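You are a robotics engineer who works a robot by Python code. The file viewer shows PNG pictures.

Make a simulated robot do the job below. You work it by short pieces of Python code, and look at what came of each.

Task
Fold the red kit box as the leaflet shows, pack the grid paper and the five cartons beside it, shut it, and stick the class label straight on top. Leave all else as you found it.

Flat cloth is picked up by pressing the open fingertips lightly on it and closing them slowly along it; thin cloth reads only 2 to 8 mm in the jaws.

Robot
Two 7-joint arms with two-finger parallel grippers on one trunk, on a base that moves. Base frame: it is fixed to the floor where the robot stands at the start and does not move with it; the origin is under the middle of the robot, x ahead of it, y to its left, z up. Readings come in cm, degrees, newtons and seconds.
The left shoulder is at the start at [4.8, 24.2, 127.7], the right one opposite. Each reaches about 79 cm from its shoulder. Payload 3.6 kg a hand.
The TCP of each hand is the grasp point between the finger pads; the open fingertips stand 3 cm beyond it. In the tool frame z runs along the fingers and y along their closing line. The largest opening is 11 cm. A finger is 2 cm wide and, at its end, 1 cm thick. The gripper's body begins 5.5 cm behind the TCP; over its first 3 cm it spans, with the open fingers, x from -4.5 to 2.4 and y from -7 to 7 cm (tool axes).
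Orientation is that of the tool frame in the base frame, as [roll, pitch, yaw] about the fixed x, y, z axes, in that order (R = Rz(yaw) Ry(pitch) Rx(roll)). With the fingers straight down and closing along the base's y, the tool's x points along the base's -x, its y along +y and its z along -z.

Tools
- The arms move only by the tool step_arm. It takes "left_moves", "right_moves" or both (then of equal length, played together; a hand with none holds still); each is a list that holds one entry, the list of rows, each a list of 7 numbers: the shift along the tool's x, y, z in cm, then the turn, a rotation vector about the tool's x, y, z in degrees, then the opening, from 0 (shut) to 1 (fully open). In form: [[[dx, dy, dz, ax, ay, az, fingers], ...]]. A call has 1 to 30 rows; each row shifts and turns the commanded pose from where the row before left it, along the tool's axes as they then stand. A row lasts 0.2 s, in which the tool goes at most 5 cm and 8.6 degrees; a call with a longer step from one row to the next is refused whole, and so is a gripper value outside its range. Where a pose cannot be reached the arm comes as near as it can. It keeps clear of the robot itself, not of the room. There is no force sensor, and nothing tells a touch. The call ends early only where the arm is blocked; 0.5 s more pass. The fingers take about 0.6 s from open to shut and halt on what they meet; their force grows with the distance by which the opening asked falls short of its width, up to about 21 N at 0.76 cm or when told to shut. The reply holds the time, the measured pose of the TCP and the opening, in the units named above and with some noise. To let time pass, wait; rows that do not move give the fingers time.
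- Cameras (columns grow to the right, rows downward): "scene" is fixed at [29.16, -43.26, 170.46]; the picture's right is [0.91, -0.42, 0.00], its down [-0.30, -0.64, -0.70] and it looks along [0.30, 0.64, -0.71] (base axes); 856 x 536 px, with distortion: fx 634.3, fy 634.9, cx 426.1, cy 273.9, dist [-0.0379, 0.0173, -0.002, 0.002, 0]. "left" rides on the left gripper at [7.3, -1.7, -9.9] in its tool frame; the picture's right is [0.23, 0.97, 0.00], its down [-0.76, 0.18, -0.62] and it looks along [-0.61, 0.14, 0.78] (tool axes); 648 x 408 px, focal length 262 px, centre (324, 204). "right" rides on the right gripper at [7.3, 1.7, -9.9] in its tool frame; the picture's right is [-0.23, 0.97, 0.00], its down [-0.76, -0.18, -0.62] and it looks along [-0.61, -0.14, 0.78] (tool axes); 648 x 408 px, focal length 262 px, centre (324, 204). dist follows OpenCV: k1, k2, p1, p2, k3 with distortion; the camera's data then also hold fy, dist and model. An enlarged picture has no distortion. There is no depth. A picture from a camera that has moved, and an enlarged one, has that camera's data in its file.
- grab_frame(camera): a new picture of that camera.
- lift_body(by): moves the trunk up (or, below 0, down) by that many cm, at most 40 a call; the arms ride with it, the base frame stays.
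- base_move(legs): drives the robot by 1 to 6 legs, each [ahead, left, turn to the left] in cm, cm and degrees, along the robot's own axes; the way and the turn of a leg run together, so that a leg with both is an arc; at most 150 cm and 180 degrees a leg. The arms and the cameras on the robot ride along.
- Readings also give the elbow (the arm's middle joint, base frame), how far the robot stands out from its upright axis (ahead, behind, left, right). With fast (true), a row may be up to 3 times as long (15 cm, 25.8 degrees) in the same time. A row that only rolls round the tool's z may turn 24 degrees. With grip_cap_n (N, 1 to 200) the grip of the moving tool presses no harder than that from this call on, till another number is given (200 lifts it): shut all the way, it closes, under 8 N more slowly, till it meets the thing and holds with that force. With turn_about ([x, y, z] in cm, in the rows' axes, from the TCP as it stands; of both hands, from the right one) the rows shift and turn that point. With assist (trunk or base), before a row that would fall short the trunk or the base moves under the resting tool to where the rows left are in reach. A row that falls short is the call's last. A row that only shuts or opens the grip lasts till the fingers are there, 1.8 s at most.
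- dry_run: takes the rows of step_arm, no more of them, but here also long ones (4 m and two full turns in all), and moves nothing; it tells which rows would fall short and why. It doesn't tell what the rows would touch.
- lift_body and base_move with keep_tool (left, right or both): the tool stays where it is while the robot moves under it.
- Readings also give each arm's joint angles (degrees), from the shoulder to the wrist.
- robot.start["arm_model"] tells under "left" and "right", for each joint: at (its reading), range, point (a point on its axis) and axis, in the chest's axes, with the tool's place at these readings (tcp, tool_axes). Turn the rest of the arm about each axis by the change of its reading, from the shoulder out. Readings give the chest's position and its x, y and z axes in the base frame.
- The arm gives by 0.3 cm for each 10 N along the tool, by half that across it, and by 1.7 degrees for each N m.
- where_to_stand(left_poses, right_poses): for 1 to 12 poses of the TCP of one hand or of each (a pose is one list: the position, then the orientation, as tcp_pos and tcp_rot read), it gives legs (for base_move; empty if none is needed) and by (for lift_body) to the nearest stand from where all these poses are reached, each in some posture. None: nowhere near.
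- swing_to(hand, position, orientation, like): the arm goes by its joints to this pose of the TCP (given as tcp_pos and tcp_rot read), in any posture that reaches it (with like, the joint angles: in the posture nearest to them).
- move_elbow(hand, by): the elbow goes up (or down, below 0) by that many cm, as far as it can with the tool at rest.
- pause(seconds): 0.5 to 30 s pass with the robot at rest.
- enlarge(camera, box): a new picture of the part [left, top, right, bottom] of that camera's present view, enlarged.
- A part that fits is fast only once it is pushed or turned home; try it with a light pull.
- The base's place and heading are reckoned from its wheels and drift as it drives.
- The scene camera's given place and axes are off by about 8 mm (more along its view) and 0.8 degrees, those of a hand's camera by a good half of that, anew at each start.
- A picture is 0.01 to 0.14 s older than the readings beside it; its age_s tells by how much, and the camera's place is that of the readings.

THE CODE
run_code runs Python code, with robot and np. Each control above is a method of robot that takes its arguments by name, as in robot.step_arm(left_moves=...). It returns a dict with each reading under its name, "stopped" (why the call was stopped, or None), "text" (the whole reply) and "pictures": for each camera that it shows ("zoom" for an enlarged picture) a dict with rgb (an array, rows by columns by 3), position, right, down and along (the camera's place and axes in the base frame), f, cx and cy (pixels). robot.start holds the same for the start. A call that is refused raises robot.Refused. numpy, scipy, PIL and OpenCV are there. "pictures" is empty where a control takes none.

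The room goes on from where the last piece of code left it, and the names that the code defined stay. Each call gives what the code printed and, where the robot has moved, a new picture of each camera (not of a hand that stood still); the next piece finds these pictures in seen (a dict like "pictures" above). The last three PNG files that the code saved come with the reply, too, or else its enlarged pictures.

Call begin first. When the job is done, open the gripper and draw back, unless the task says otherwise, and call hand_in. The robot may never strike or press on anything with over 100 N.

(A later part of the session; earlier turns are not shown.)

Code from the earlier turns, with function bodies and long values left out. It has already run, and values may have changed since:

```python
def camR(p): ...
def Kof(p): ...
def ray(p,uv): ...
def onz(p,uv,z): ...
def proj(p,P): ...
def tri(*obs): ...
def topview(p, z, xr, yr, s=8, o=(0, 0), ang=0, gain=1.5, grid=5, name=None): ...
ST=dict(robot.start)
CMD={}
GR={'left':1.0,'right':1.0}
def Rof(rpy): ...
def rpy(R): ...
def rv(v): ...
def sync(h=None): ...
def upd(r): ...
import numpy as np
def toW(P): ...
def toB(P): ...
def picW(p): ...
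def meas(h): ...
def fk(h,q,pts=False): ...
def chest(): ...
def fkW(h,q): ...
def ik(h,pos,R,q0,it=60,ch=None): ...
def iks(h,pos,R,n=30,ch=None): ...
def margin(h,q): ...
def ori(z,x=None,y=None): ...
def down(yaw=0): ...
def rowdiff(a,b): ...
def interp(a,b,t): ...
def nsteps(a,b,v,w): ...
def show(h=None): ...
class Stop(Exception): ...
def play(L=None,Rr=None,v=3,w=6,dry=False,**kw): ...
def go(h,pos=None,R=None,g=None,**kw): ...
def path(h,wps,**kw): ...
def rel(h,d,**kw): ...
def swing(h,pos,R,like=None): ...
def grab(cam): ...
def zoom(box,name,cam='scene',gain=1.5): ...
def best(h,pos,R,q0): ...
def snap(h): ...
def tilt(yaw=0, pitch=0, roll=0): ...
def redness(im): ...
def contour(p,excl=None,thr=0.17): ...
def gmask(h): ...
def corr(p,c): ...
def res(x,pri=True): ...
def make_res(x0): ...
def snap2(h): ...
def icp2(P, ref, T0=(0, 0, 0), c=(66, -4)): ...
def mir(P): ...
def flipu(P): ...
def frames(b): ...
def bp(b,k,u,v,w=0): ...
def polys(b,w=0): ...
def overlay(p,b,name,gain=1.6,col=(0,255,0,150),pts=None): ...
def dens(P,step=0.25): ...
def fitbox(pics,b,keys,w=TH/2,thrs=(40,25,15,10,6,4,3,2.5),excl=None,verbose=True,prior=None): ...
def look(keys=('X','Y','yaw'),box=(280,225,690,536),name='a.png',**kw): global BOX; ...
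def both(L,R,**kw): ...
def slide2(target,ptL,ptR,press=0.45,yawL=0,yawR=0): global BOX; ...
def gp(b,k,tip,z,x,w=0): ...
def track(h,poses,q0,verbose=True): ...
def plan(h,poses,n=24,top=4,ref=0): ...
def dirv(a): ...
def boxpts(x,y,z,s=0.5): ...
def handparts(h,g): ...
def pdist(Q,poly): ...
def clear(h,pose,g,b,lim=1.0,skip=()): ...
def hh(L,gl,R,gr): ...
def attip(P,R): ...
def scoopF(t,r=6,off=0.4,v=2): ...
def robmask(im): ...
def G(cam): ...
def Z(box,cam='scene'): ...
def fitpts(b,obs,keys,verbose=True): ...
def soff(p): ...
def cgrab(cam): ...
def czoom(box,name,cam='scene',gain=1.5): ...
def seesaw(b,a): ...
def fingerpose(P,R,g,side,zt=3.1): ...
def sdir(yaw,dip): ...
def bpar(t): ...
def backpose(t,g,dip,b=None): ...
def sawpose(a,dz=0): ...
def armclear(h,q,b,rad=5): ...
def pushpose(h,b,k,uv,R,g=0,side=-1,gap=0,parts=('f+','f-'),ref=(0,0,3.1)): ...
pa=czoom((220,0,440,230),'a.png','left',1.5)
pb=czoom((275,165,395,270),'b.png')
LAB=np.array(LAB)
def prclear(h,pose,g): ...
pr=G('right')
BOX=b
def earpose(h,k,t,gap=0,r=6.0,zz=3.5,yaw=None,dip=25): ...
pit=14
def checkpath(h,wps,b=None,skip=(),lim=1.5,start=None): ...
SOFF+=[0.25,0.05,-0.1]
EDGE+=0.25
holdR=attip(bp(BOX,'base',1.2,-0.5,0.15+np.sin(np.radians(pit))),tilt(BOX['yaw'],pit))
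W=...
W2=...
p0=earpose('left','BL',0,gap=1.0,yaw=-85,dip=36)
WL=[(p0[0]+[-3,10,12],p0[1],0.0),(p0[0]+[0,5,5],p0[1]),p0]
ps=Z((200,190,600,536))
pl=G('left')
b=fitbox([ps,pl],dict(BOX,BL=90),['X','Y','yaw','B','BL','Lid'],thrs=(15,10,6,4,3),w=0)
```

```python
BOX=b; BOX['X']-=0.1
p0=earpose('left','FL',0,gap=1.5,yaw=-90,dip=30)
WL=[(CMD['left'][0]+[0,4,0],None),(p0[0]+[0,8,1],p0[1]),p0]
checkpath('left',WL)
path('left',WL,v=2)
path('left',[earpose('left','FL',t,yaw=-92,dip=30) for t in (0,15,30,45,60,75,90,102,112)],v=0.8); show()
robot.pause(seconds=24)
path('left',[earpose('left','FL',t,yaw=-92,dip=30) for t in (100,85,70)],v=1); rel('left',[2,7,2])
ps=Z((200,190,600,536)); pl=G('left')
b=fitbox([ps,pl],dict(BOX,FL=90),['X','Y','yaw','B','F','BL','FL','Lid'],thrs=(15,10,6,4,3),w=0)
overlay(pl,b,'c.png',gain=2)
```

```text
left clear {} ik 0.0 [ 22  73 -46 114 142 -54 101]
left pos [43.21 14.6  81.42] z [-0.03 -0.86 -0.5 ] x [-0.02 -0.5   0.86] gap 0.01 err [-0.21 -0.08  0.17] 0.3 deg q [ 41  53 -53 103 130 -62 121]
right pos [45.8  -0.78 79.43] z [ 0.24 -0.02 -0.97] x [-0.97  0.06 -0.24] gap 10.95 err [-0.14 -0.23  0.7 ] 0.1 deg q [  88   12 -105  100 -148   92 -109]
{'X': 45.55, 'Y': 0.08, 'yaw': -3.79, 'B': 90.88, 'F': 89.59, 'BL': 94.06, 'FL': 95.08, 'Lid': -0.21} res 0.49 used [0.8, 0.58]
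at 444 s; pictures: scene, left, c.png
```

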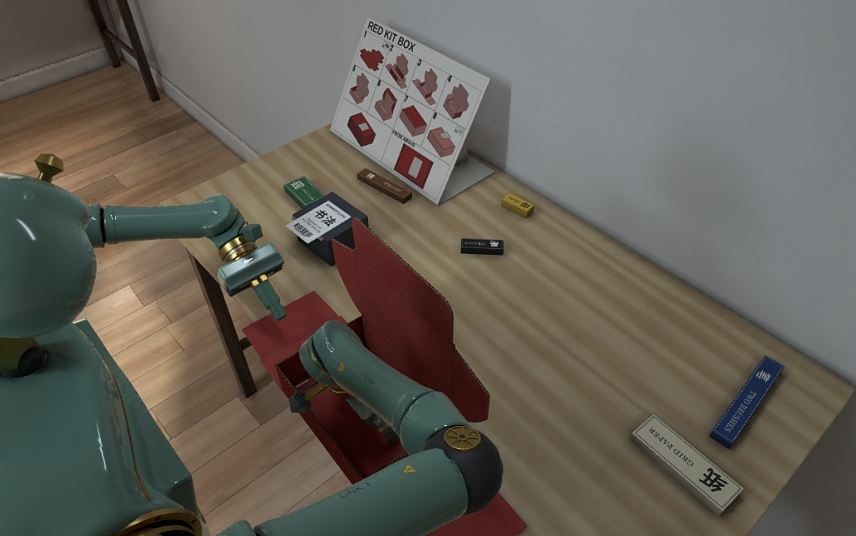

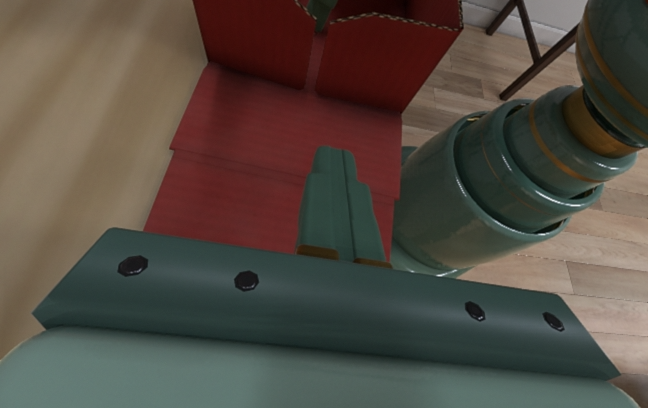

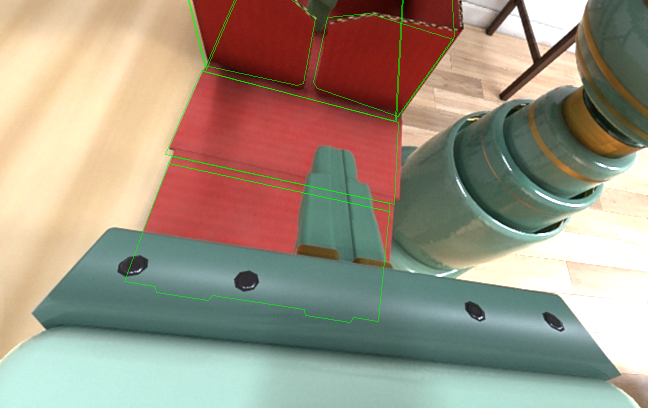

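```python
BOX=b
def sidepose(h,S,t,gap=0,r=5.5,dip=8,u=-5.8,yaw=30):
    sv=1 if S=='SL' else -1
    R=ori(sdir(-yaw*sv+BOX['yaw'],dip),x=[0,0,1])
    return pushpose(h,dict(BOX,**{S:t}),S,(u,sv*(13.45+r)),R,gap=gap)
p0=sidepose('left','SL',0,gap=1.0)
for t in (0,15,30,45,60,75,90):
    pz=sidepose('left','SL',t);bb=dict(BOX,SL=t);print(t,pz[0],clear('left',pz,0,bb,1.2),hh(pz,0,CMD['right'],1))
print(p0[0],p0[0]+3.1*p0[1][:,2],EDGE)
back=p0[0]-7*np.array(dirv(-34))
WL=[(CMD['left'][0]+[-8,3,2],None),(back+[0,0,8],p0[1]),(back,p0[1]),p0]
checkpath('left',WL+[sidepose('left','SL',t) for t in (0,30,60,90)],skip=['SL','sL','IL'])
checkpath('left',WL)
```

```text
0 [38.47 21.08 74.88] {'f+:SL': 0.1, 'f+:sL': 1.2, 'f-:SL': 0.1, 'f-:sL': 0.1, 'f-:IL': 0.2} 13.1
15 [38.48 21.26 76.55] {'f+:SL': 0.1, 'f+:sL': 1.0, 'f-:SL': 0.4, 'f-:sL': 0.6, 'f-:IL': 0.8} 13.1
30 [38.46 21.04 78.04] {'f+:SL': 0.1, 'f-:SL': 0.5} 12.6
45 [38.43 20.49 79.38] {'f+:SL': 0.1, 'f-:SL': 0.7} 11.8
60 [38.36 19.53 80.58] {'f+:SL': 0.1, 'f-:SL': 0.8} 10.7
75 [38.28 18.21 81.5 ] {'f+:SL': 0.1, 'f-:SL': 0.9} 9.4
90 [38.17 16.6  82.01] {'f+:F': 1.2, 'f+:FL': 0.6, 'f+:SL': 0.1, 'f-:SL': 0.9} 7.9
[38.47 21.08 73.88] [41.02 19.37 73.45] 43.17
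left clear {'f+:F': 1.2, 'f+:FL': 0.6} ik 1.4 [-18  39 -20 127 145   3  55]
left clear {'f+:SL': 1.1, 'f-:SL': 1.0, 'f-:sL': 1.0, 'f-:IL': 1.0, 'body:IL': 1.4} ik 1.4 [-19  30 -11 107 151 -21  56]
at 444 s; pictures: none, as the robot has not moved
```

```python
print(ST['left_joint angles'])
for yw,dp in ((30,8),(45,8),(45,20),(60,10)):
    P=[sidepose('left','SL',t,yaw=yw,dip=dp) for t in (0,30,60,90)]
    p0=sidepose('left','SL',0,gap=1,yaw=yw,dip=dp);bk=(p0[0]-7*np.array(dirv(-yw-4)),p0[1])
    print(yw,dp,clear('left',P[0],0,BOX,1.0),clear('left',P[1],0,dict(BOX,SL=30),1.0))
    plan('left',[bk]+P,n=16,top=3)
    ok,Q=track('left',[interp(CMD['left'],(bk[0]+[0,0,6],bk[1]),t) for t in (.3,.6,1)]+[bk]+P,ST['left_joint angles'],False);print(ok,np.round(Q[[2,3,4,7]]).astype(int))
```

```text
[40.4, 62.3, -47.3, 92.7, 149.0, -77.3, 111.1]
30 8 {'f+:SL': 0.1, 'f-:SL': 0.1, 'f-:sL': 0.1, 'f-:IL': 0.2} {'f+:SL': 0.1, 'f-:SL': 0.5}
m 17 [ -17   59  -37  109 -120  -40   -9] [ -13   52  -30  117 -116  -19  -24] [ -20   33  -15  127 -118    6  -47] elbow [ 2.42 49.84 96.96] [-2.55 40.63 89.61]
m 17 [ -31   27    0  109  -44   34 -138] [ -21   34  -10  116  -44   14 -123] [ -18   39  -20  127  -42   -4 -115] elbow [-7.7  38.45 91.27] [-0.81 43.09 90.68]
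m 17 [  5  67 -67 109  53  54 135] [ 10  64 -61 116  72  39 127] [  9  61 -58 127  92  36 104] elbow [ 8.36 51.74 98.84] [ 9.83 50.27 96.4 ]
True [[-38  37   1 122 162 -22  51]
 [-31  31  -3 109 162 -31  50]
 [-19  33 -13 109 156 -18  51]
 [-18  39 -20 127 150   3  49]]
45 8 {'f+:SL': 0.1, 'f+:sL': 0.2, 'f+:IL': 0.6, 'f-:SL': 0.1, 'f-:sL': 0.1, 'f-:IL': 0.0, 'body:IL': 0.2} {'f+:SL': 0.1, 'f-:SL': 0.4}
m 22 [ -17    9   24  100  -99   82 -124] [ -13    5   18  110 -108   75 -109] [ -15    1   13  121 -116   72  -98] elbow [-3.22 30.03 85.38] [-2.05 25.36 84.34]
m 22 [  50   70 -114  100   42   63  150] [  56   68 -110  110   56   48  147] [  56   68 -106  121   72   41  133] elbow [ 16.28  52.48 102.53] [ 18.24  52.09 103.03]
m 2 [ -15   58  -27  100 -162  -42   35] [  -4   59  -35  110 -161  -25   28] [  -4   57  -33  121 -162  -11   21] elbow [ 3.45 50.03 96.87] [ 6.39 49.37 95.26]
True [[-30  49   0 113 162 -38  67]
 [-23  42  -6 100 162 -46  65]
 [-12  41 -16 103 154 -34  67]
 [-10  50 -23 121 146 -13  71]]
45 20 {'f+:SL': 0.1, 'f+:sL': 0.2, 'f+:IL': 0.6, 'f-:SL': 0.1, 'f-:sL': 0.1, 'f-:IL': 0.1, 'body:IL': 0.1} {'f+:SL': 0.1, 'f+:sL': 0.5, 'f+:IL': 0.7, 'f-:SL': 0.6, 'f-:sL': 0.7, 'f-:IL': 0.7, 'body:IL': 0.8}
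m 15 [  19   75  -73  109 -121  -33    0] [  19   72  -60  119 -110  -14  -18] [ 28  71 -67 129 -50 -15 -76] elbow [ 11.2   53.54 103.07] [ 13.53  52.77 101.81]
m 15 [  50   75 -109  109   52   42  152] [  54   73 -101  119   76   26  141] [  56   72 -100  129  108   25  110] elbow [ 14.89  53.52 104.58] [ 17.23  52.95 104.6 ]
m 15 [ -21   17   17  109 -103   68 -107] [ -15   16   11  119 -117   65  -87] [ -15   14    6  129 -129   65  -74] elbow [-4.62 34.07 87.2 ] [-1.61 31.89 85.19]
True [[-33  63  -4 121 162 -19  63]
 [-22  56 -15 109 161 -26  61]
 [ -4  56 -32 111 153 -12  66]
 [ 11  67 -48 129 152  10  66]]
60 10 {'f+:SL': 0.1, 'f+:sL': 0.0, 'f+:IL': 0.0, 'f-:SL': 0.2, 'f-:sL': 0.1, 'f-:IL': 0.0, 'body:IL': 0.0, 'body:table': -2.6} {'f+:SL': 0.1, 'f-:SL': 0.3, 'body:table': 0.9}
m 29 [  58   69 -115   90 -128  -63   27] [  65   68 -113  103 -129  -46   20] [  65   69 -109  115 -124  -33    9] elbow [ 18.15  52.23 103.33] [ 19.52  52.25 104.8 ]
m 25 [  63   68 -122   90 -124  -64   26] [  70   67 -120  103 -124  -47   18] [  71   68 -116  115 -120  -35    7] elbow [ 19.05  52.05 103.7 ] [ 20.41  52.1  105.45]
m 14 [   0    6   34   90 -130  119 -138] [   2   -3   30  103 -136  116 -125] [   0   -9   27  115 -141  115 -118] elbow [ 5.12 28.89 82.94] [ 5.67 20.56 82.72]
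True [[-17  56  -6 103 162 -56  81]
 [ -9  49 -13  90 161 -63  78]
 [ -2  46 -20  96 151 -51  81]
 [ -1  53 -25 115 141 -33  90]]
at 444 s; pictures: none, as the robot has not moved
```

```python
def dry(h,wps):
    cur=CMD[h];rows=[]
    for wp in wps:
        tg=(cur[0] if wp[0] is None else np.array(wp[0],float),cur[1] if wp[1] is None else wp[1])
        rows.append([float(x) for x in rowdiff(cur,tg)]+[GR[h]]);cur=tg
    r=robot.dry_run(**{h+'_moves':[rows]});print(r['text']);return r
p0=sidepose('left','SL',0,gap=1.0);back=p0[0]-5*np.array(dirv(-34))
WL=[(CMD['left'][0]+[-6,3,0],None),(back+[0,0,6],p0[1]),(back,p0[1]),p0]
checkpath('left',WL)
dry('left',WL+[sidepose('left','SL',t) for t in (0,15,30,45,60,75,90)]);
```

```text
left clear {'f+:SL': 1.1, 'f-:SL': 0.8, 'f-:sL': 1.0, 'f-:IL': 1.0, 'body:IL': 1.4} ik 0.1 [-19  31 -13 107 156 -20  52]
every row is in reach
at 444 s; pictures: scene
```

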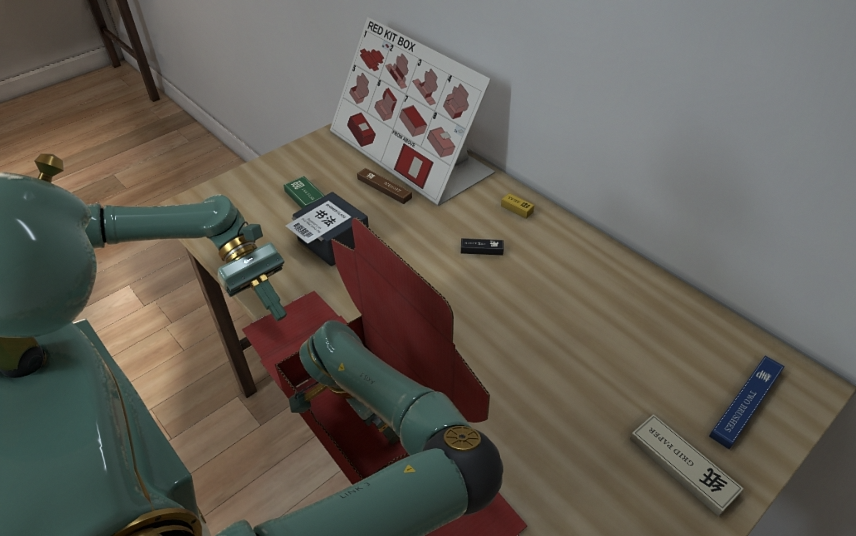

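```python
path('left',WL,v=2,check=False); show('left')
path('left',[sidepose('left','SL',t) for t in (0,10,20,30,42,55)],v=0.8,check=False); show()
ps=Z((200,190,480,430)); 
b=fitbox([ps],dict(BOX,SL=55),['X','Y','yaw','SL','IL'],thrs=(15,10,6,4,3),w=0)
overlay(ps,b,'a.png',gain=2)
```

```text
left pos [38.25 20.98 73.92] z [ 0.82 -0.55 -0.14] x [ 0.12 -0.08  0.99] gap 0.01 err [-0.22 -0.09  0.04] 0.2 deg q [-20  26  -7 107 140 -24  66]
left pos [38.07 19.68 80.2 ] z [ 0.82 -0.55 -0.14] x [ 0.12 -0.08  0.99] gap 0.01 err [-0.32 -0.21 -0.01] 0.3 deg q [-22  36 -12 122 134  -7  70]
right pos [45.9  -0.69 79.45] z [ 0.24 -0.02 -0.97] x [-0.97  0.06 -0.24] gap 10.95 err [-0.04 -0.14  0.72] 0.1 deg q [  88   12 -105  100 -148   92 -108]
{'X': 46.2, 'Y': 0.14, 'yaw': -3.26, 'SL': 42.17, 'IL': 18.24} res 0.77 used [0.61]
at 451 s; pictures: scene, left, a.png
```

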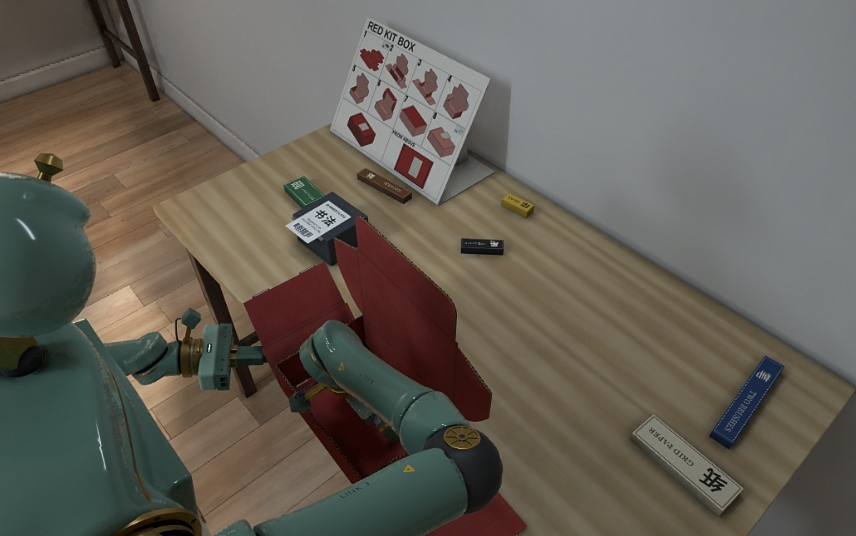

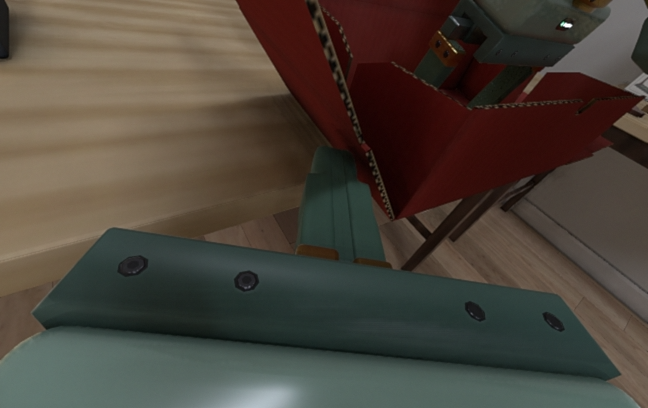

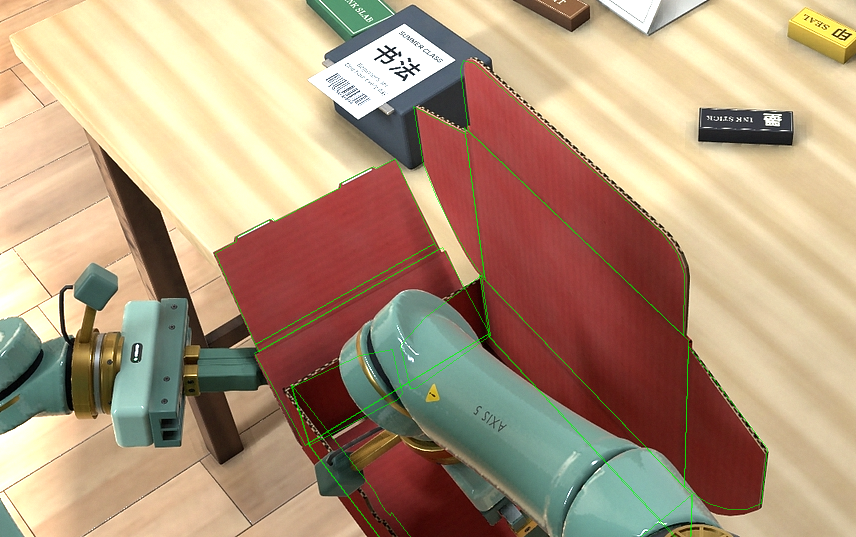

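```python
pl=G('left')
b=fitbox([ps],dict(BOX,SL=52),['X','Y','yaw','SL','B'],thrs=(15,10,6,4,3),w=0)
BOX.update(X=b['X'],Y=b['Y'],yaw=b['yaw'])
path('left',[sidepose('left','SL',t) for t in (65,75,83,90)],v=0.6,check=False); show()
ps=Z((200,190,480,430)); pl=G('left')
b=fitbox([ps],dict(BOX,SL=88),['X','Y','yaw','SL','B'],thrs=(15,10,6,4,3),w=0)
overlay(ps,b,'a.png',gain=2); overlay(pl,b,'b.png',gain=2)
```

```text
{'X': 45.64, 'Y': 0.15, 'yaw': -3.87, 'SL': 54.07, 'B': 89.84} res 0.55 used [0.73]
left pos [38.02 16.38 82.02] z [ 0.82 -0.55 -0.14] x [ 0.12 -0.08  0.99] gap 0.01 err [-0.26 -0.31  0.01] 0.2 deg q [-18  40 -21 127 131   5  68]
right pos [45.9  -0.69 79.45] z [ 0.24 -0.02 -0.97] x [-0.97  0.06 -0.24] gap 10.95 err [-0.04 -0.14  0.72] 0.1 deg q [  88   12 -105  100 -148   92 -108]
{'X': 45.62, 'Y': 0.18, 'yaw': -3.9, 'SL': 89.18, 'B': 89.58} res 0.52 used [0.73]
at 453 s; pictures: scene, left, a.png, b.png
```

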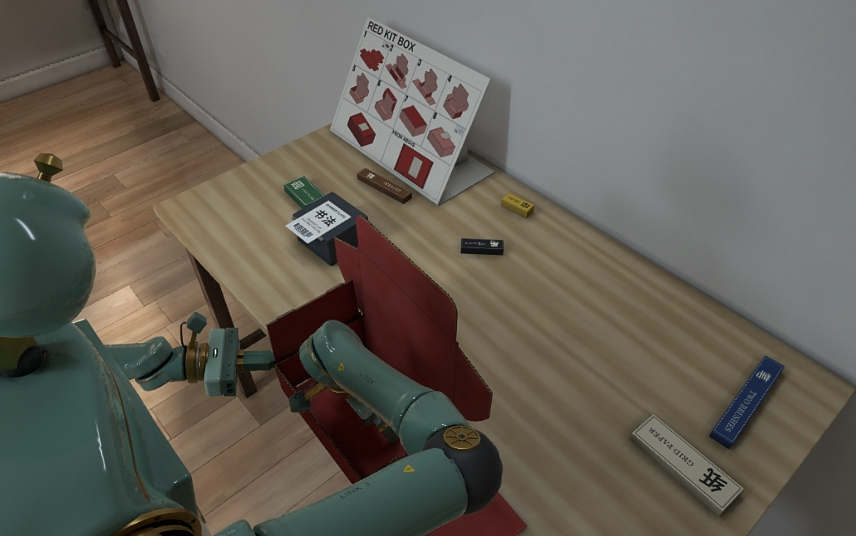

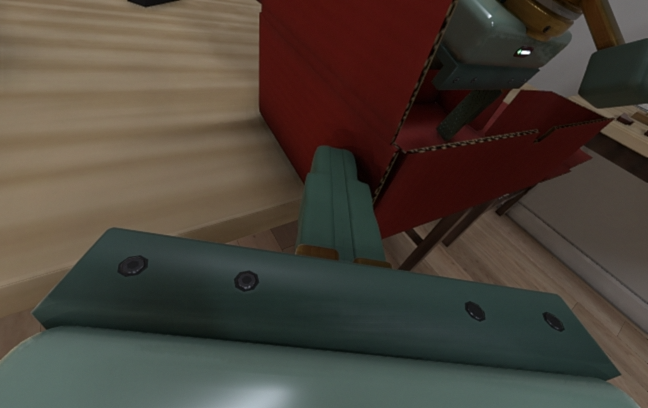

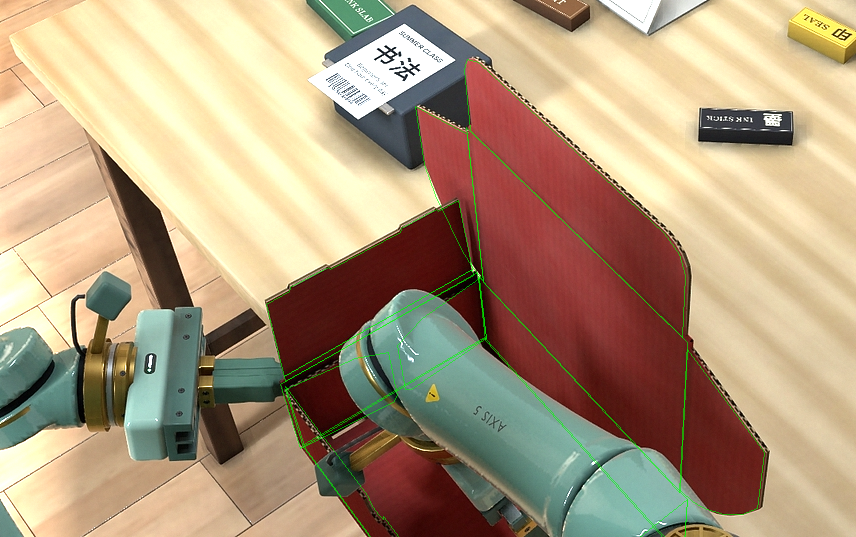

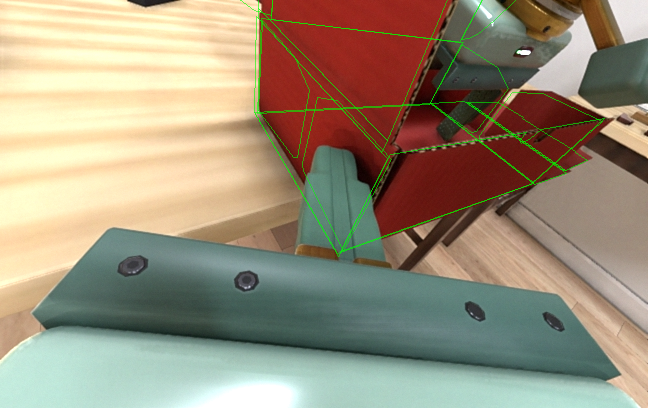

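```python
robot.pause(seconds=30);robot.pause(seconds=30)
path('left',[sidepose('left','SL',t) for t in (80,70,60,50)],v=1,check=False)
ps=Z((200,190,480,430))
b=fitbox([ps],dict(BOX,SL=75),['X','Y','yaw','SL','B'],thrs=(15,10,6,4,3),w=0)
overlay(ps,b,'a.png',gain=2); BOX=b
```

```text
{'X': 45.61, 'Y': 0.16, 'yaw': -3.83, 'SL': 66.19, 'B': 89.5} res 0.58 used [0.75]
at 515 s; pictures: scene, left, a.png
```

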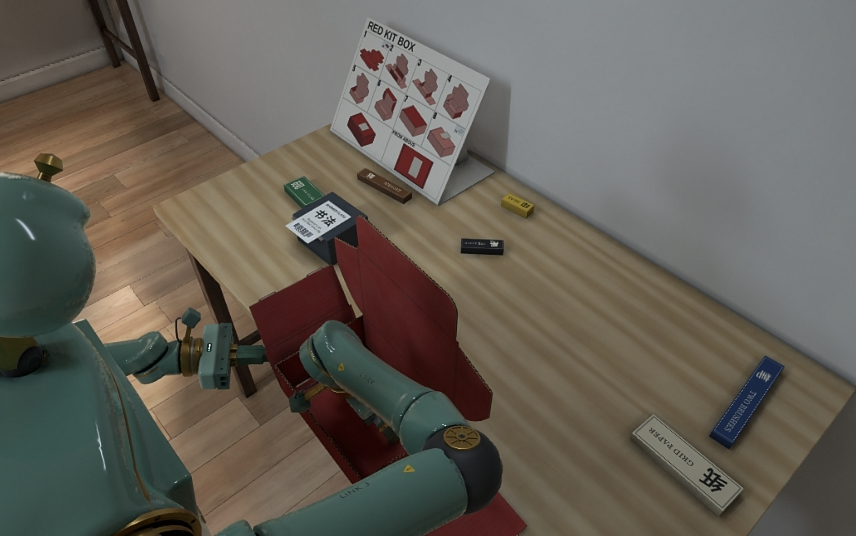

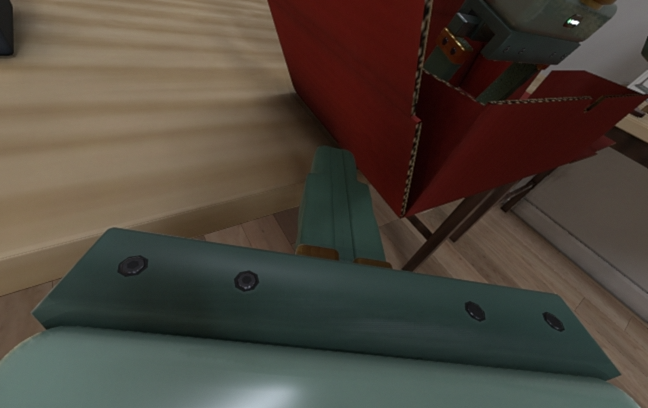

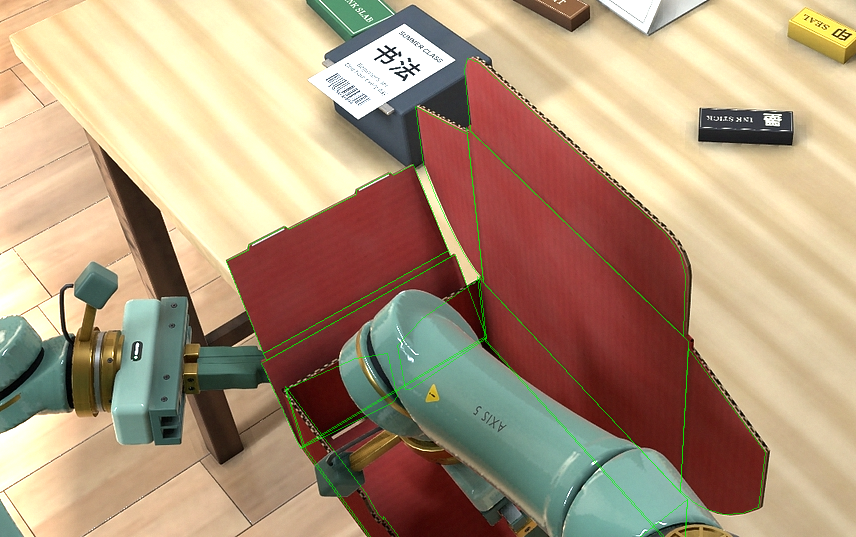

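```python
rel('right',[0,0,1.3],v=0.5)
WR=[(CMD['right'][0]+[-1,0,12],None),([40,-18,95],tilt(30,10),0.0),([38,-27,88],ori(sdir(75,40),x=[0,0,1]))]
checkpath('right',WR); dry('right',WR)
pit=14;holdL=attip(bp(BOX,'base',1.2,1.0,0.15+np.sin(np.radians(pit))),tilt(BOX['yaw'],pit))
WL=[(CMD['left'][0]+[-5,4,0],None),([34,32,85],ori(sdir(-55,35),x=[0,0,1])),([40,31,99],ori(sdir(-60,65),x=[0,-1,0.3])),([42,16,101],tilt(20,10)),(holdL[0]+[-1,0,13],holdL[1],1.0),(holdL[0]+[0,0,1],holdL[1])]
checkpath('left',WL); dry('left',WL);
```

```text
right clear {} ik 0.0 [ 76  89 -93 124 -66  41 -82]
every row is in reach
left clear {'hand': 0.0, 'f+:base': 1.2, 'f+:table': 1.2, 'f-:base': 1.2, 'f-:table': 1.2} ik 21.3 [-64 145  59 112  85 -72 125]
left hand would fall short: row 5, 6 (row 5: joint 1, 2 at its end (1 is at the shoulder); short by 11.6 cm and 16.0 degrees; the last pose is in reach with the trunk moved by -20.0 cm; with assist the robot looks for a place from which the rows are in reach)
at 517 s; pictures: scene, right
```

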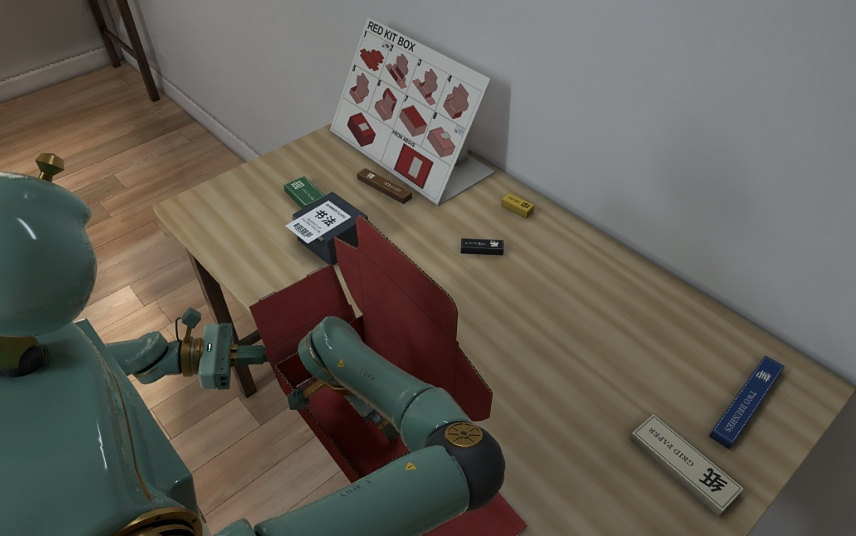

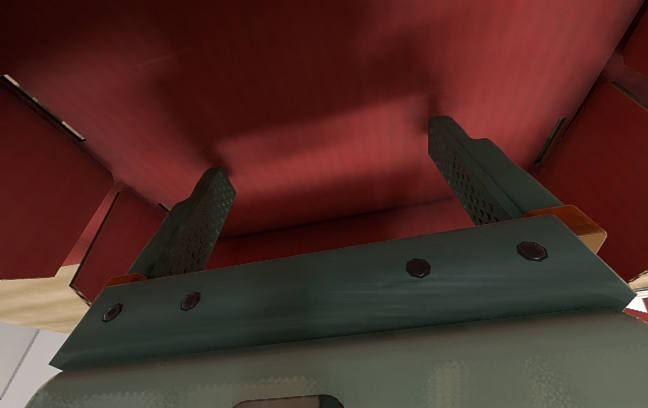

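```python
path('right',WR,check=False); show('right')
path('left',[(CMD['left'][0]+[-5,4,0],None),([30,33,82],ori(sdir(-50,25),x=[0,0,1]))],check=False); show('left')
def checkswing(h,q1,b=None):
    b=b or BOX;q0=np.array(ST[h+'_joint angles'],float);o={};P=[]
    for t in np.linspace(0,1,21):
        q=q0+(q1-q0)*t;p,R,_=fkW(h,q);P.append(p);c=clear(h,(p,R),GR[h],b,4);c['printer']=prclear(h,(p,R),GR[h])
        oh='left' if h=='right' else 'right'
        c['hand']=hh((p,R),GR[h],CMD[oh],GR[oh]) if h=='left' else hh(CMD[oh],GR[oh],(p,R),GR[h])
        for k,v in armclear(h,q,b,4.5).items(): c['arm:'+k]=v
        for k,v in c.items(): o[k]=min(o.get(k,99),v)
    print('swing',o,'mid',P[5],P[10],P[15])
tg=(np.array([40,30,99.]),tilt(0,0))
q=best('left',tg[0],tg[1],[75,60,-65,120,120,-115,100]); checkswing('left',q)
```

```text
right pos [ 37.89 -27.19  88.32] z [ 0.2   0.74 -0.64] x [0.17 0.62 0.77] gap 0.01 err [-0.11 -0.19  0.32] 0.4 deg q [ 75  90 -92 125 -65  40 -82]
left pos [29.76 32.73 82.12] z [ 0.58 -0.7  -0.42] x [ 0.27 -0.33  0.91] gap 0.01 err [-0.24 -0.27  0.12] 0.3 deg q [-54  51  27 124 140 -40  95]
left ik [  88   69  -66  127  139 -128  104] 0.0 elbow [ 22.58  52.26 111.72]
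swing {'printer': 20.8, 'hand': 38.7, 'f-:IL': 2.0, 'body:IL': 1.4, 'f+:IL': 2.5} mid [32.94 21.39 87.5 ] [33.06 17.71 91.03] [35.33 21.53 93.28]
at 526 s; pictures: scene, right, left
```

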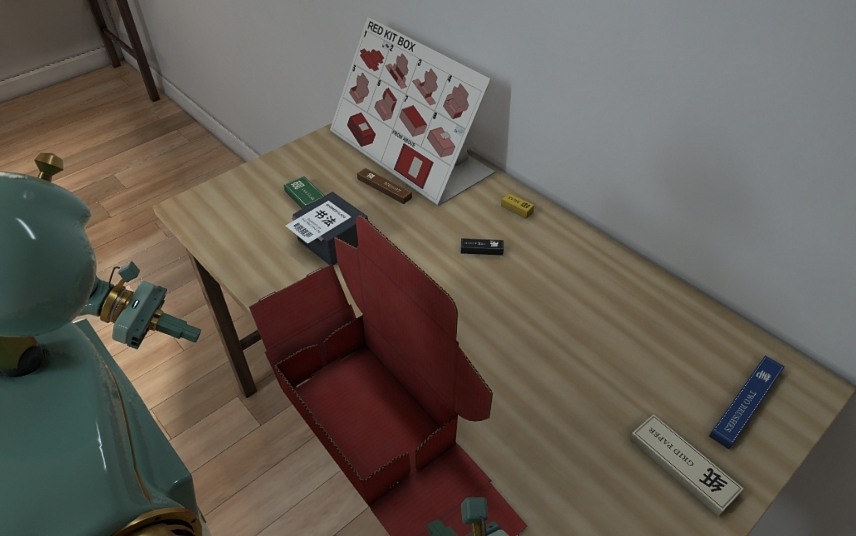

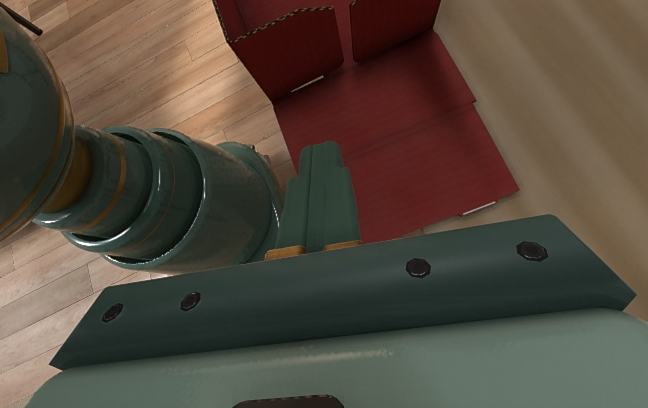

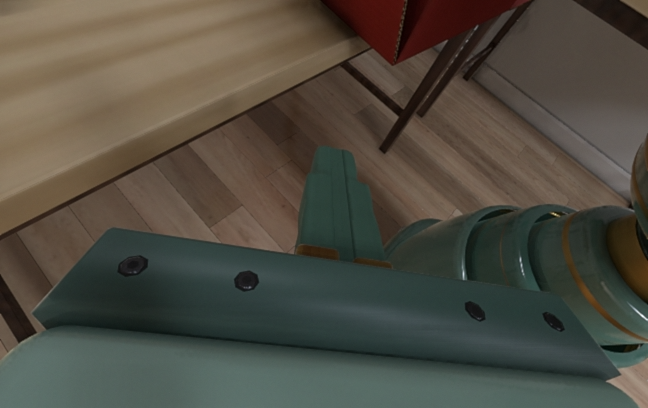

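```python
go('left',[31,42,85],check=False)
tg=(np.array([44,42,101.]),tilt(0,0))
q=best('left',tg[0],tg[1],[75,60,-55,110,130,-125,90]); checkswing('left',q)
swing('left',tg[0],tg[1],q)
WL=[([43,16,101],tilt(0,5)),(holdL[0]+[-1,0,13],holdL[1],1.0),(holdL[0]+[0,0,1],holdL[1])]
o=checkpath('left',WL); dry('left',WL);
```

```text
left ik [  80   76  -54  109  142 -136   82] 0.0 elbow [ 18.92  53.74 111.58]
swing {'printer': 15.9, 'hand': 48.9} mid [36.46 31.52 87.29] [39.48 28.43 90.32] [42.32 32.78 94.27]
left pos [ 43.95  42.   100.96] z [-0.   -0.01 -1.  ] x [-1.  0.  0.] gap 0.01 err [-0.05 -0.   -0.04] 0.3 deg q [  80   76  -53  109  142 -136   82]
left clear {'arm:IL': -1.0, 'f+:base': 1.2, 'f+:table': 1.2, 'f-:base': 1.2, 'f-:table': 1.2} ik 0.0 [  63   14  -75  102   82 -120  114]
every row is in reach
at 532 s; pictures: scene, left
```

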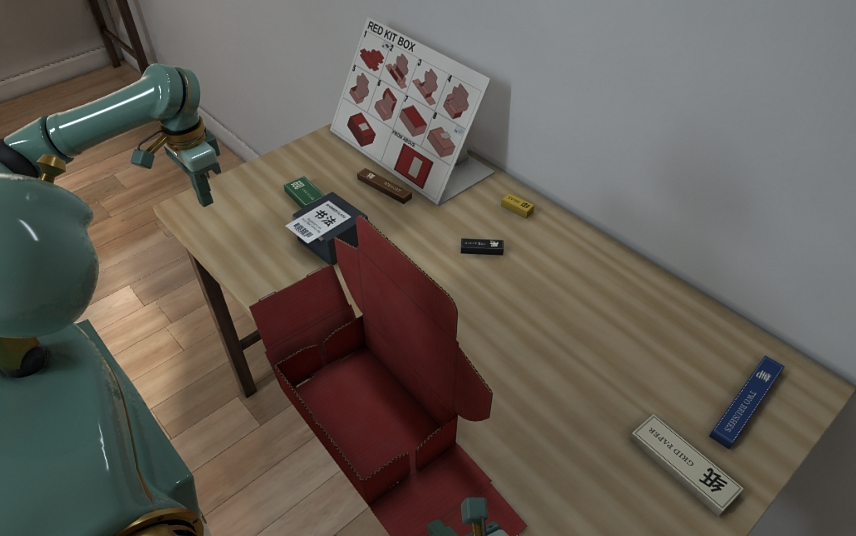

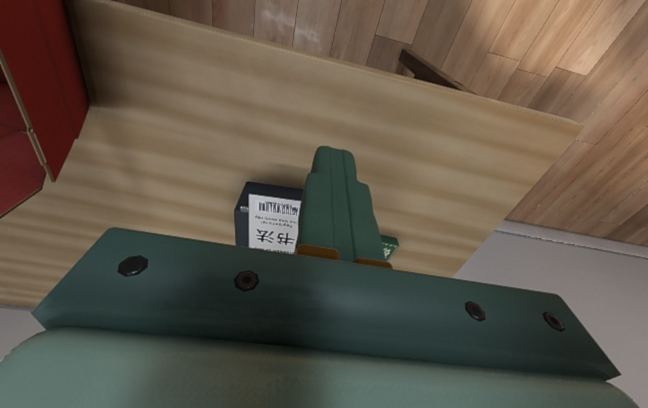

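```python
def elbow(h,by):
    r=upd(robot.move_elbow(hand=h,by=float(by))); print(h,'elbow',toW(r[h+'_elbow']),np.round(r[h+'_joint angles']).astype(int),armclear(h,ST[h+'_joint angles'],BOX,4.5))
path('left',WL[:2]); print(toW(ST['left_elbow']))
elbow('left',max(0.5,114-toW(ST['left_elbow'])[2]))
go('left',holdL[0]+[0,0,1],v=1.5); print(toW(ST['left_elbow']),armclear('left',ST['left_joint angles'],BOX,4.5))
go('left',holdL[0]+[0,0,-0.75],v=0.5); show('left')
p0=sidepose('right','SR',0,gap=1.0);back=p0[0]-5*np.array(dirv(26))
WR=[(CMD['right'][0]+[-6,0,-3],None),(back+[0,0,5],p0[1]),(back,p0[1]),p0]
print(p0[0]+3.1*p0[1][:,2])
checkpath('right',WR); dry('right',WR+[sidepose('right','SR',t) for t in (0,15,30,45,60,75,90)]);
```

```text
[ 38.56  29.54 104.71]
left elbow [ 39.4   30.06 113.92] [ 103   16  -96  111  107 -102  124] {}
[ 38.99  29.55 105.91] {}
left pos [46.24  1.22 79.46] z [ 0.25 -0.02 -0.97] x [-0.97  0.06 -0.25] gap 10.99 err [0.11 0.08 0.73] 0.4 deg q [  86   15 -102  101   85  -92  116]
[ 38.56 -18.36  73.45]
right clear {'f+:SR': 0.7, 'f+:sR': 1.0, 'f+:IR': 1.0, 'f-:SR': 1.1, 'body:IR': 1.4} ik 38.6 [ 141  145 -145  142  -14    1 -170]
every row is in reach
at 540 s; pictures: scene, left
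```

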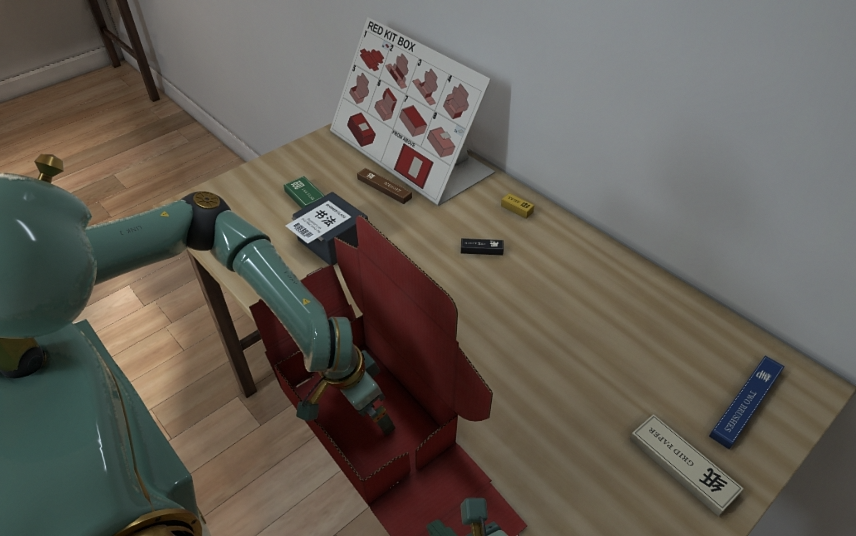

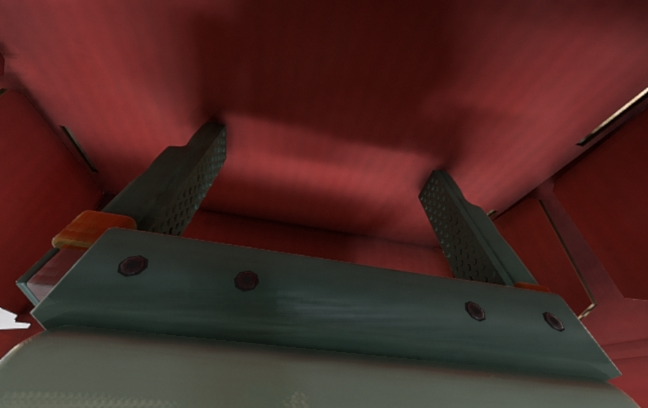

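```python
elbow('right',-12)
checkpath('right',WR); dry('right',WR+[sidepose('right','SR',t) for t in (0,15,30,45,60,75,90)])
path('right',WR,v=2,check=False); show('right')
path('right',[sidepose('right','SR',t) for t in (0,10,20,30,42,55,65,75,83,89)],v=0.7,check=False); show()
ps=Z((250,300,560,536)); pr=G('right')
b=fitbox([ps],dict(BOX,SR=88),['X','Y','yaw','SR','B'],thrs=(15,10,6,4,3),w=0)
overlay(ps,b,'a.png',gain=2)
```

```text
right elbow [ 11.52 -55.74 112.4 ] [ 75  90 -92 125 -65  40 -82] {}
right clear {'f+:SR': 0.7, 'f+:sR': 1.0, 'f+:IR': 1.0, 'f-:SR': 1.1, 'body:IR': 1.4} ik 38.6 [ 141  145 -145  142  -14    1 -170]
every row is in reach
STOPPED: stopped in row 20 (right hand): the arm was blocked; the commanded pose is now the measured one
NOTE ['stopped in row 20 (right hand): the arm was blocked; the commanded pose is now the measured one']
left pos [46.19  1.25 79.48] z [ 0.24 -0.01 -0.97] x [-0.97  0.06 -0.24] gap 10.99 err [0.07 0.12 0.75] 0.4 deg q [ 100   16 -102  111   95  -96  125]
right pos [ 31.36 -25.7   81.92] z [ 0.68  0.65 -0.34] x [0.31 0.17 0.94] gap 0.01 err [-4.45 -5.99  8.04] 20.8 deg q [ 106  115 -148  144   32   11 -174]
Traceback (most recent call last):
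  File "code61", line 3, in <module>
    path('right',WR,v=2,check=False); show('right')
    ~~~~^^^^^^^^^^^^^^^^^^^^^^^^^^^^
Stop: stopped in row 20 (right hand): the arm was blocked; the commanded pose is now the measured one
at 548 s; pictures: scene, right
```

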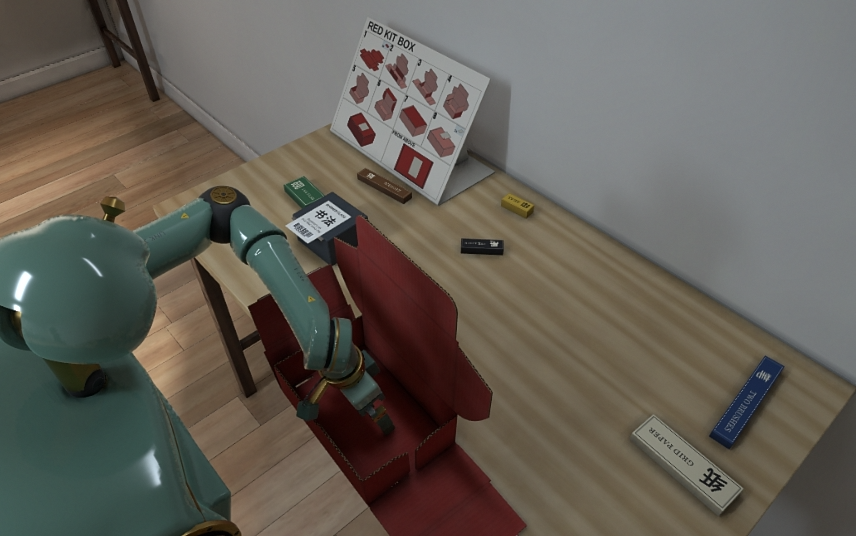

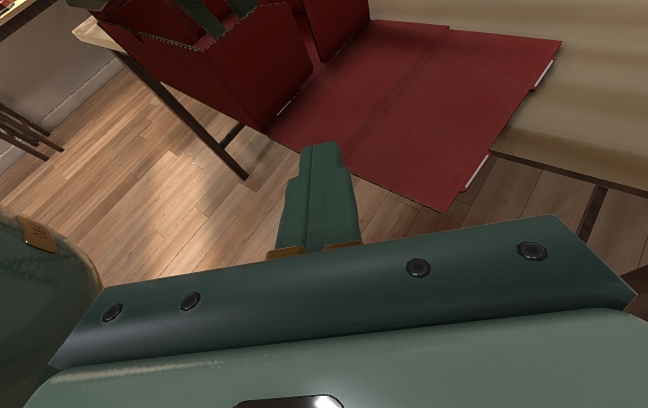

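```python
print(chest()[0],ST['trunk travel left (down, up)'],toW(ST['right_elbow']))
P=[(back+[0,0,5],p0[1]),(back,p0[1]),p0]+[sidepose('right','SR',t) for t in (0,30,60,90)]
Qs=plan('right',P,n=30,top=8)
print()
Qs2=plan('right',[(np.array([27,-32,80.]),p0[1])]+P[1:],n=30,top=8)
for Q in Qs2[:6]: checkswing('right',Q[0])
```

```text
[  9.79  -0.03 107.8 ] [-19.1, 57.2] [ -0.09 -53.03 104.55]
no plan

no plan
at 548 s; pictures: none, as the robot has not moved
```

```python
rel('left',[0,0,2],v=0.7); sync('left'); show('left')
r=upd(robot.lift_body(by=11,keep_tool='left')); sync(); show(); print(chest()[0])
Qs2=plan('right',[(np.array([27,-32,82.]),p0[1])]+P[1:],n=30,top=8)
for Q in Qs2[:6]: checkswing('right',Q[0])
```

```text
left pos [46.27  1.32 81.45] z [ 0.24 -0.01 -0.97] x [-0.97  0.06 -0.24] gap 11.0 err [0. 0. 0.] 0.0 deg q [ 103   16 -102  112   98  -97  126]
left pos [46.17  1.28 81.32] z [ 0.24 -0.01 -0.97] x [-0.97  0.06 -0.24] gap 11.0 err [0. 0. 0.] 0.0 deg q [  83   13 -106   95   82  -84  112]
right pos [ 30.1  -25.8   95.57] z [ 0.71  0.65 -0.26] x [0.2  0.17 0.97] gap 0.01 err [0. 0. 0.] 0.0 deg q [ 105  115 -146  144   32   12 -173]
[  5.49  -0.13 118.66]
m 25 [-19  77 -54 115 -92 -69 -11] [ -2  48 -54 101 -97 -43 -31] [ -6  46 -48 119 -76 -36 -62] elbow [  4.83 -54.23 109.48] [  3.7  -45.42  95.54]
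m 25 [ 20  79 -98 114 -82 -79 -11] [ 27  53 -94 101 -71 -67 -28] [ 29  55 -92 119 -59 -65 -47] elbow [  8.86 -54.44 109.89] [ 14.61 -48.1   99.27]
m 25 [ 20  79 -98 114 -82 -79 -11] [ 27  53 -94 101 -71 -67 -28] [ 29  55 -92 119 -59 -65 -47] elbow [  8.87 -54.44 109.88] [ 14.63 -48.1   99.28]
m 25 [ 13  79 -90 115  53  77 126] [ 21  53 -85 101  71  62 117] [ 21  55 -82 119  86  59  98] elbow [  8.17 -54.45 109.83] [ 12.34 -48.03  98.49]
m 25 [ -9  79 -66 115  52  72 129] [  4  50 -63 101  65  48 123] [  1  50 -57 119  86  43  99] elbow [  6.11 -54.37 109.65] [  6.27 -46.61  96.41]
m 22 [ -41    9   25  114  -70   53 -123] [ -24    0    7  101  -79   40 -126] [-28   3  -3 119 -97  25 -99] elbow [-14.27 -30.33  96.65] [ -8.79 -25.69  91.64]
m 21 [ -41    7   26  115  -73   55 -123] [ -24   -1    8  101  -82   42 -125] [ -28    0   -1  119  -99   29 -100] elbow [-14.13 -29.65  96.34] [ -8.86 -24.21  91.65]
m 15 [ -50   55   -6  114 -130  -42    2] [ -18   34  -27  101 -138  -24  -12] [ -24   24  -19  119 -142   -3  -28] elbow [ -6.54 -49.64 106.4 ] [ -5.74 -35.95  92.47]
swing {'printer': 64.8, 'hand': 21.0} mid [ 27.42 -33.52  85.32] [ 29.46 -38.26  80.79] [ 31.31 -36.06  79.92]
swing {'printer': 64.8, 'hand': 21.0} mid [ 26.69 -33.12  84.24] [ 27.53 -40.    79.57] [ 29.9  -39.14  79.42]
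swing {'printer': 64.8, 'hand': 21.0} mid [ 26.69 -33.12  84.24] [ 27.53 -40.01  79.56] [ 29.9  -39.15  79.41]
swing {'printer': 64.8, 'hand': 21.0} mid [ 29.08 -28.12  92.98] [ 28.99 -29.14  90.3 ] [ 28.82 -29.93  86.75]
swing {'printer': 64.8, 'hand': 21.0} mid [ 29.18 -28.49  92.89] [ 29.27 -28.82  90.17] [ 29.14 -29.    86.62]
swing {'printer': 48.6, 'hand': 2.1} mid [ 31.99 -18.53  96.54] [ 32.08  -7.79 100.18] [ 36.95 -11.52  99.  ]
at 551 s; pictures: scene, right, left
```

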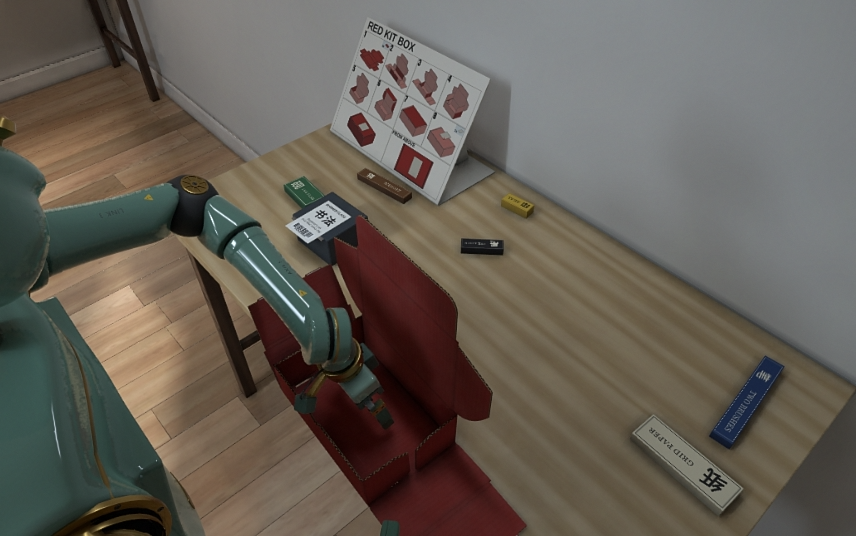

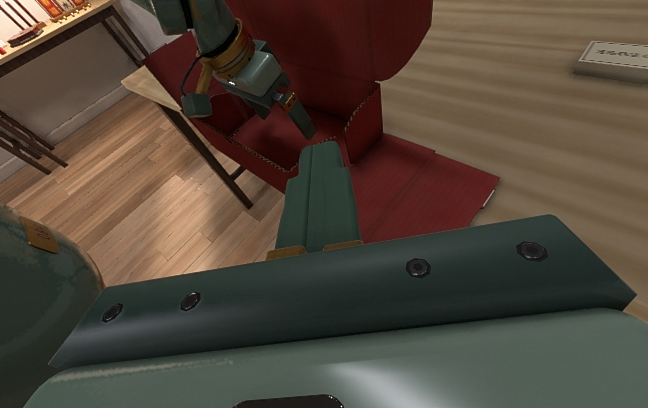

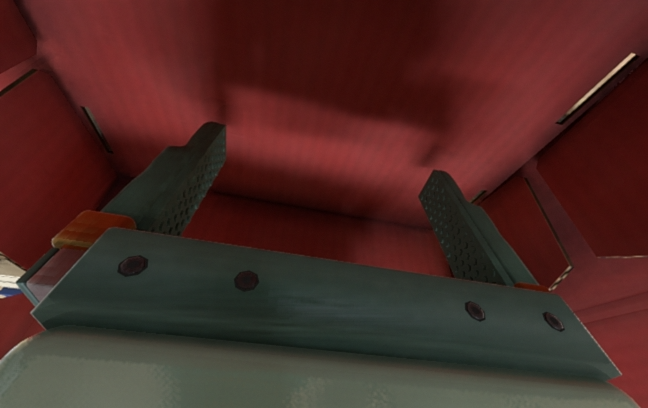

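```python
tg=(np.array([26,-32,82.]),p0[1])
q=best('right',tg[0],tg[1],[20,79,-98,114,-82,-79,-11]); checkswing('right',q)
swing('right',tg[0],tg[1],q)
WR=[(back+[-1,-1,3],p0[1]),(back,p0[1]),p0]
checkpath('right',WR)
go('left',holdL[0]+[0,0,0.8],holdL[1],v=1);go('left',holdL[0]+[0,0,-0.75],v=0.5)
path('right',WR,v=1.5); show(); print(chest()[0])
```

```text
right ik [ 19  79 -99 115 -82 -80 -10] 0.02 elbow [  8.66 -54.45 109.91]
swing {'printer': 64.8, 'hand': 21.0} mid [ 26.44 -33.2   84.06] [ 27.05 -40.18  79.36] [ 29.21 -39.26  79.26]
right pos [ 25.98 -32.13  82.07] z [ 0.89  0.44 -0.14] x [0.13 0.06 0.99] gap 0.01 err [-0.02 -0.13  0.07] 0.2 deg q [ 19  80 -99 115 -82 -80 -10]
right clear {'f+:SR': 1.0, 'f+:IR': 1.0, 'f+:sR': 1.0, 'f-:SR': 1.1, 'body:IR': 1.4} ik 0.0 [ 27  52 -94  99 -72 -67 -26]
left pos [46.06  1.19 79.37] z [ 0.24 -0.02 -0.97] x [-0.97  0.06 -0.24] gap 10.99 err [-0.07  0.05  0.64] 0.2 deg q [  81   12 -107   92   80  -83  111]
right pos [ 35.68 -19.68  73.73] z [ 0.89  0.44 -0.14] x [0.13 0.06 0.99] gap 0.01 err [-0.12  0.03 -0.15] 0.1 deg q [ 25  52 -92  99 -73 -66 -26]
[  5.45  -0.05 118.64]
at 560 s; pictures: scene, right, left
```

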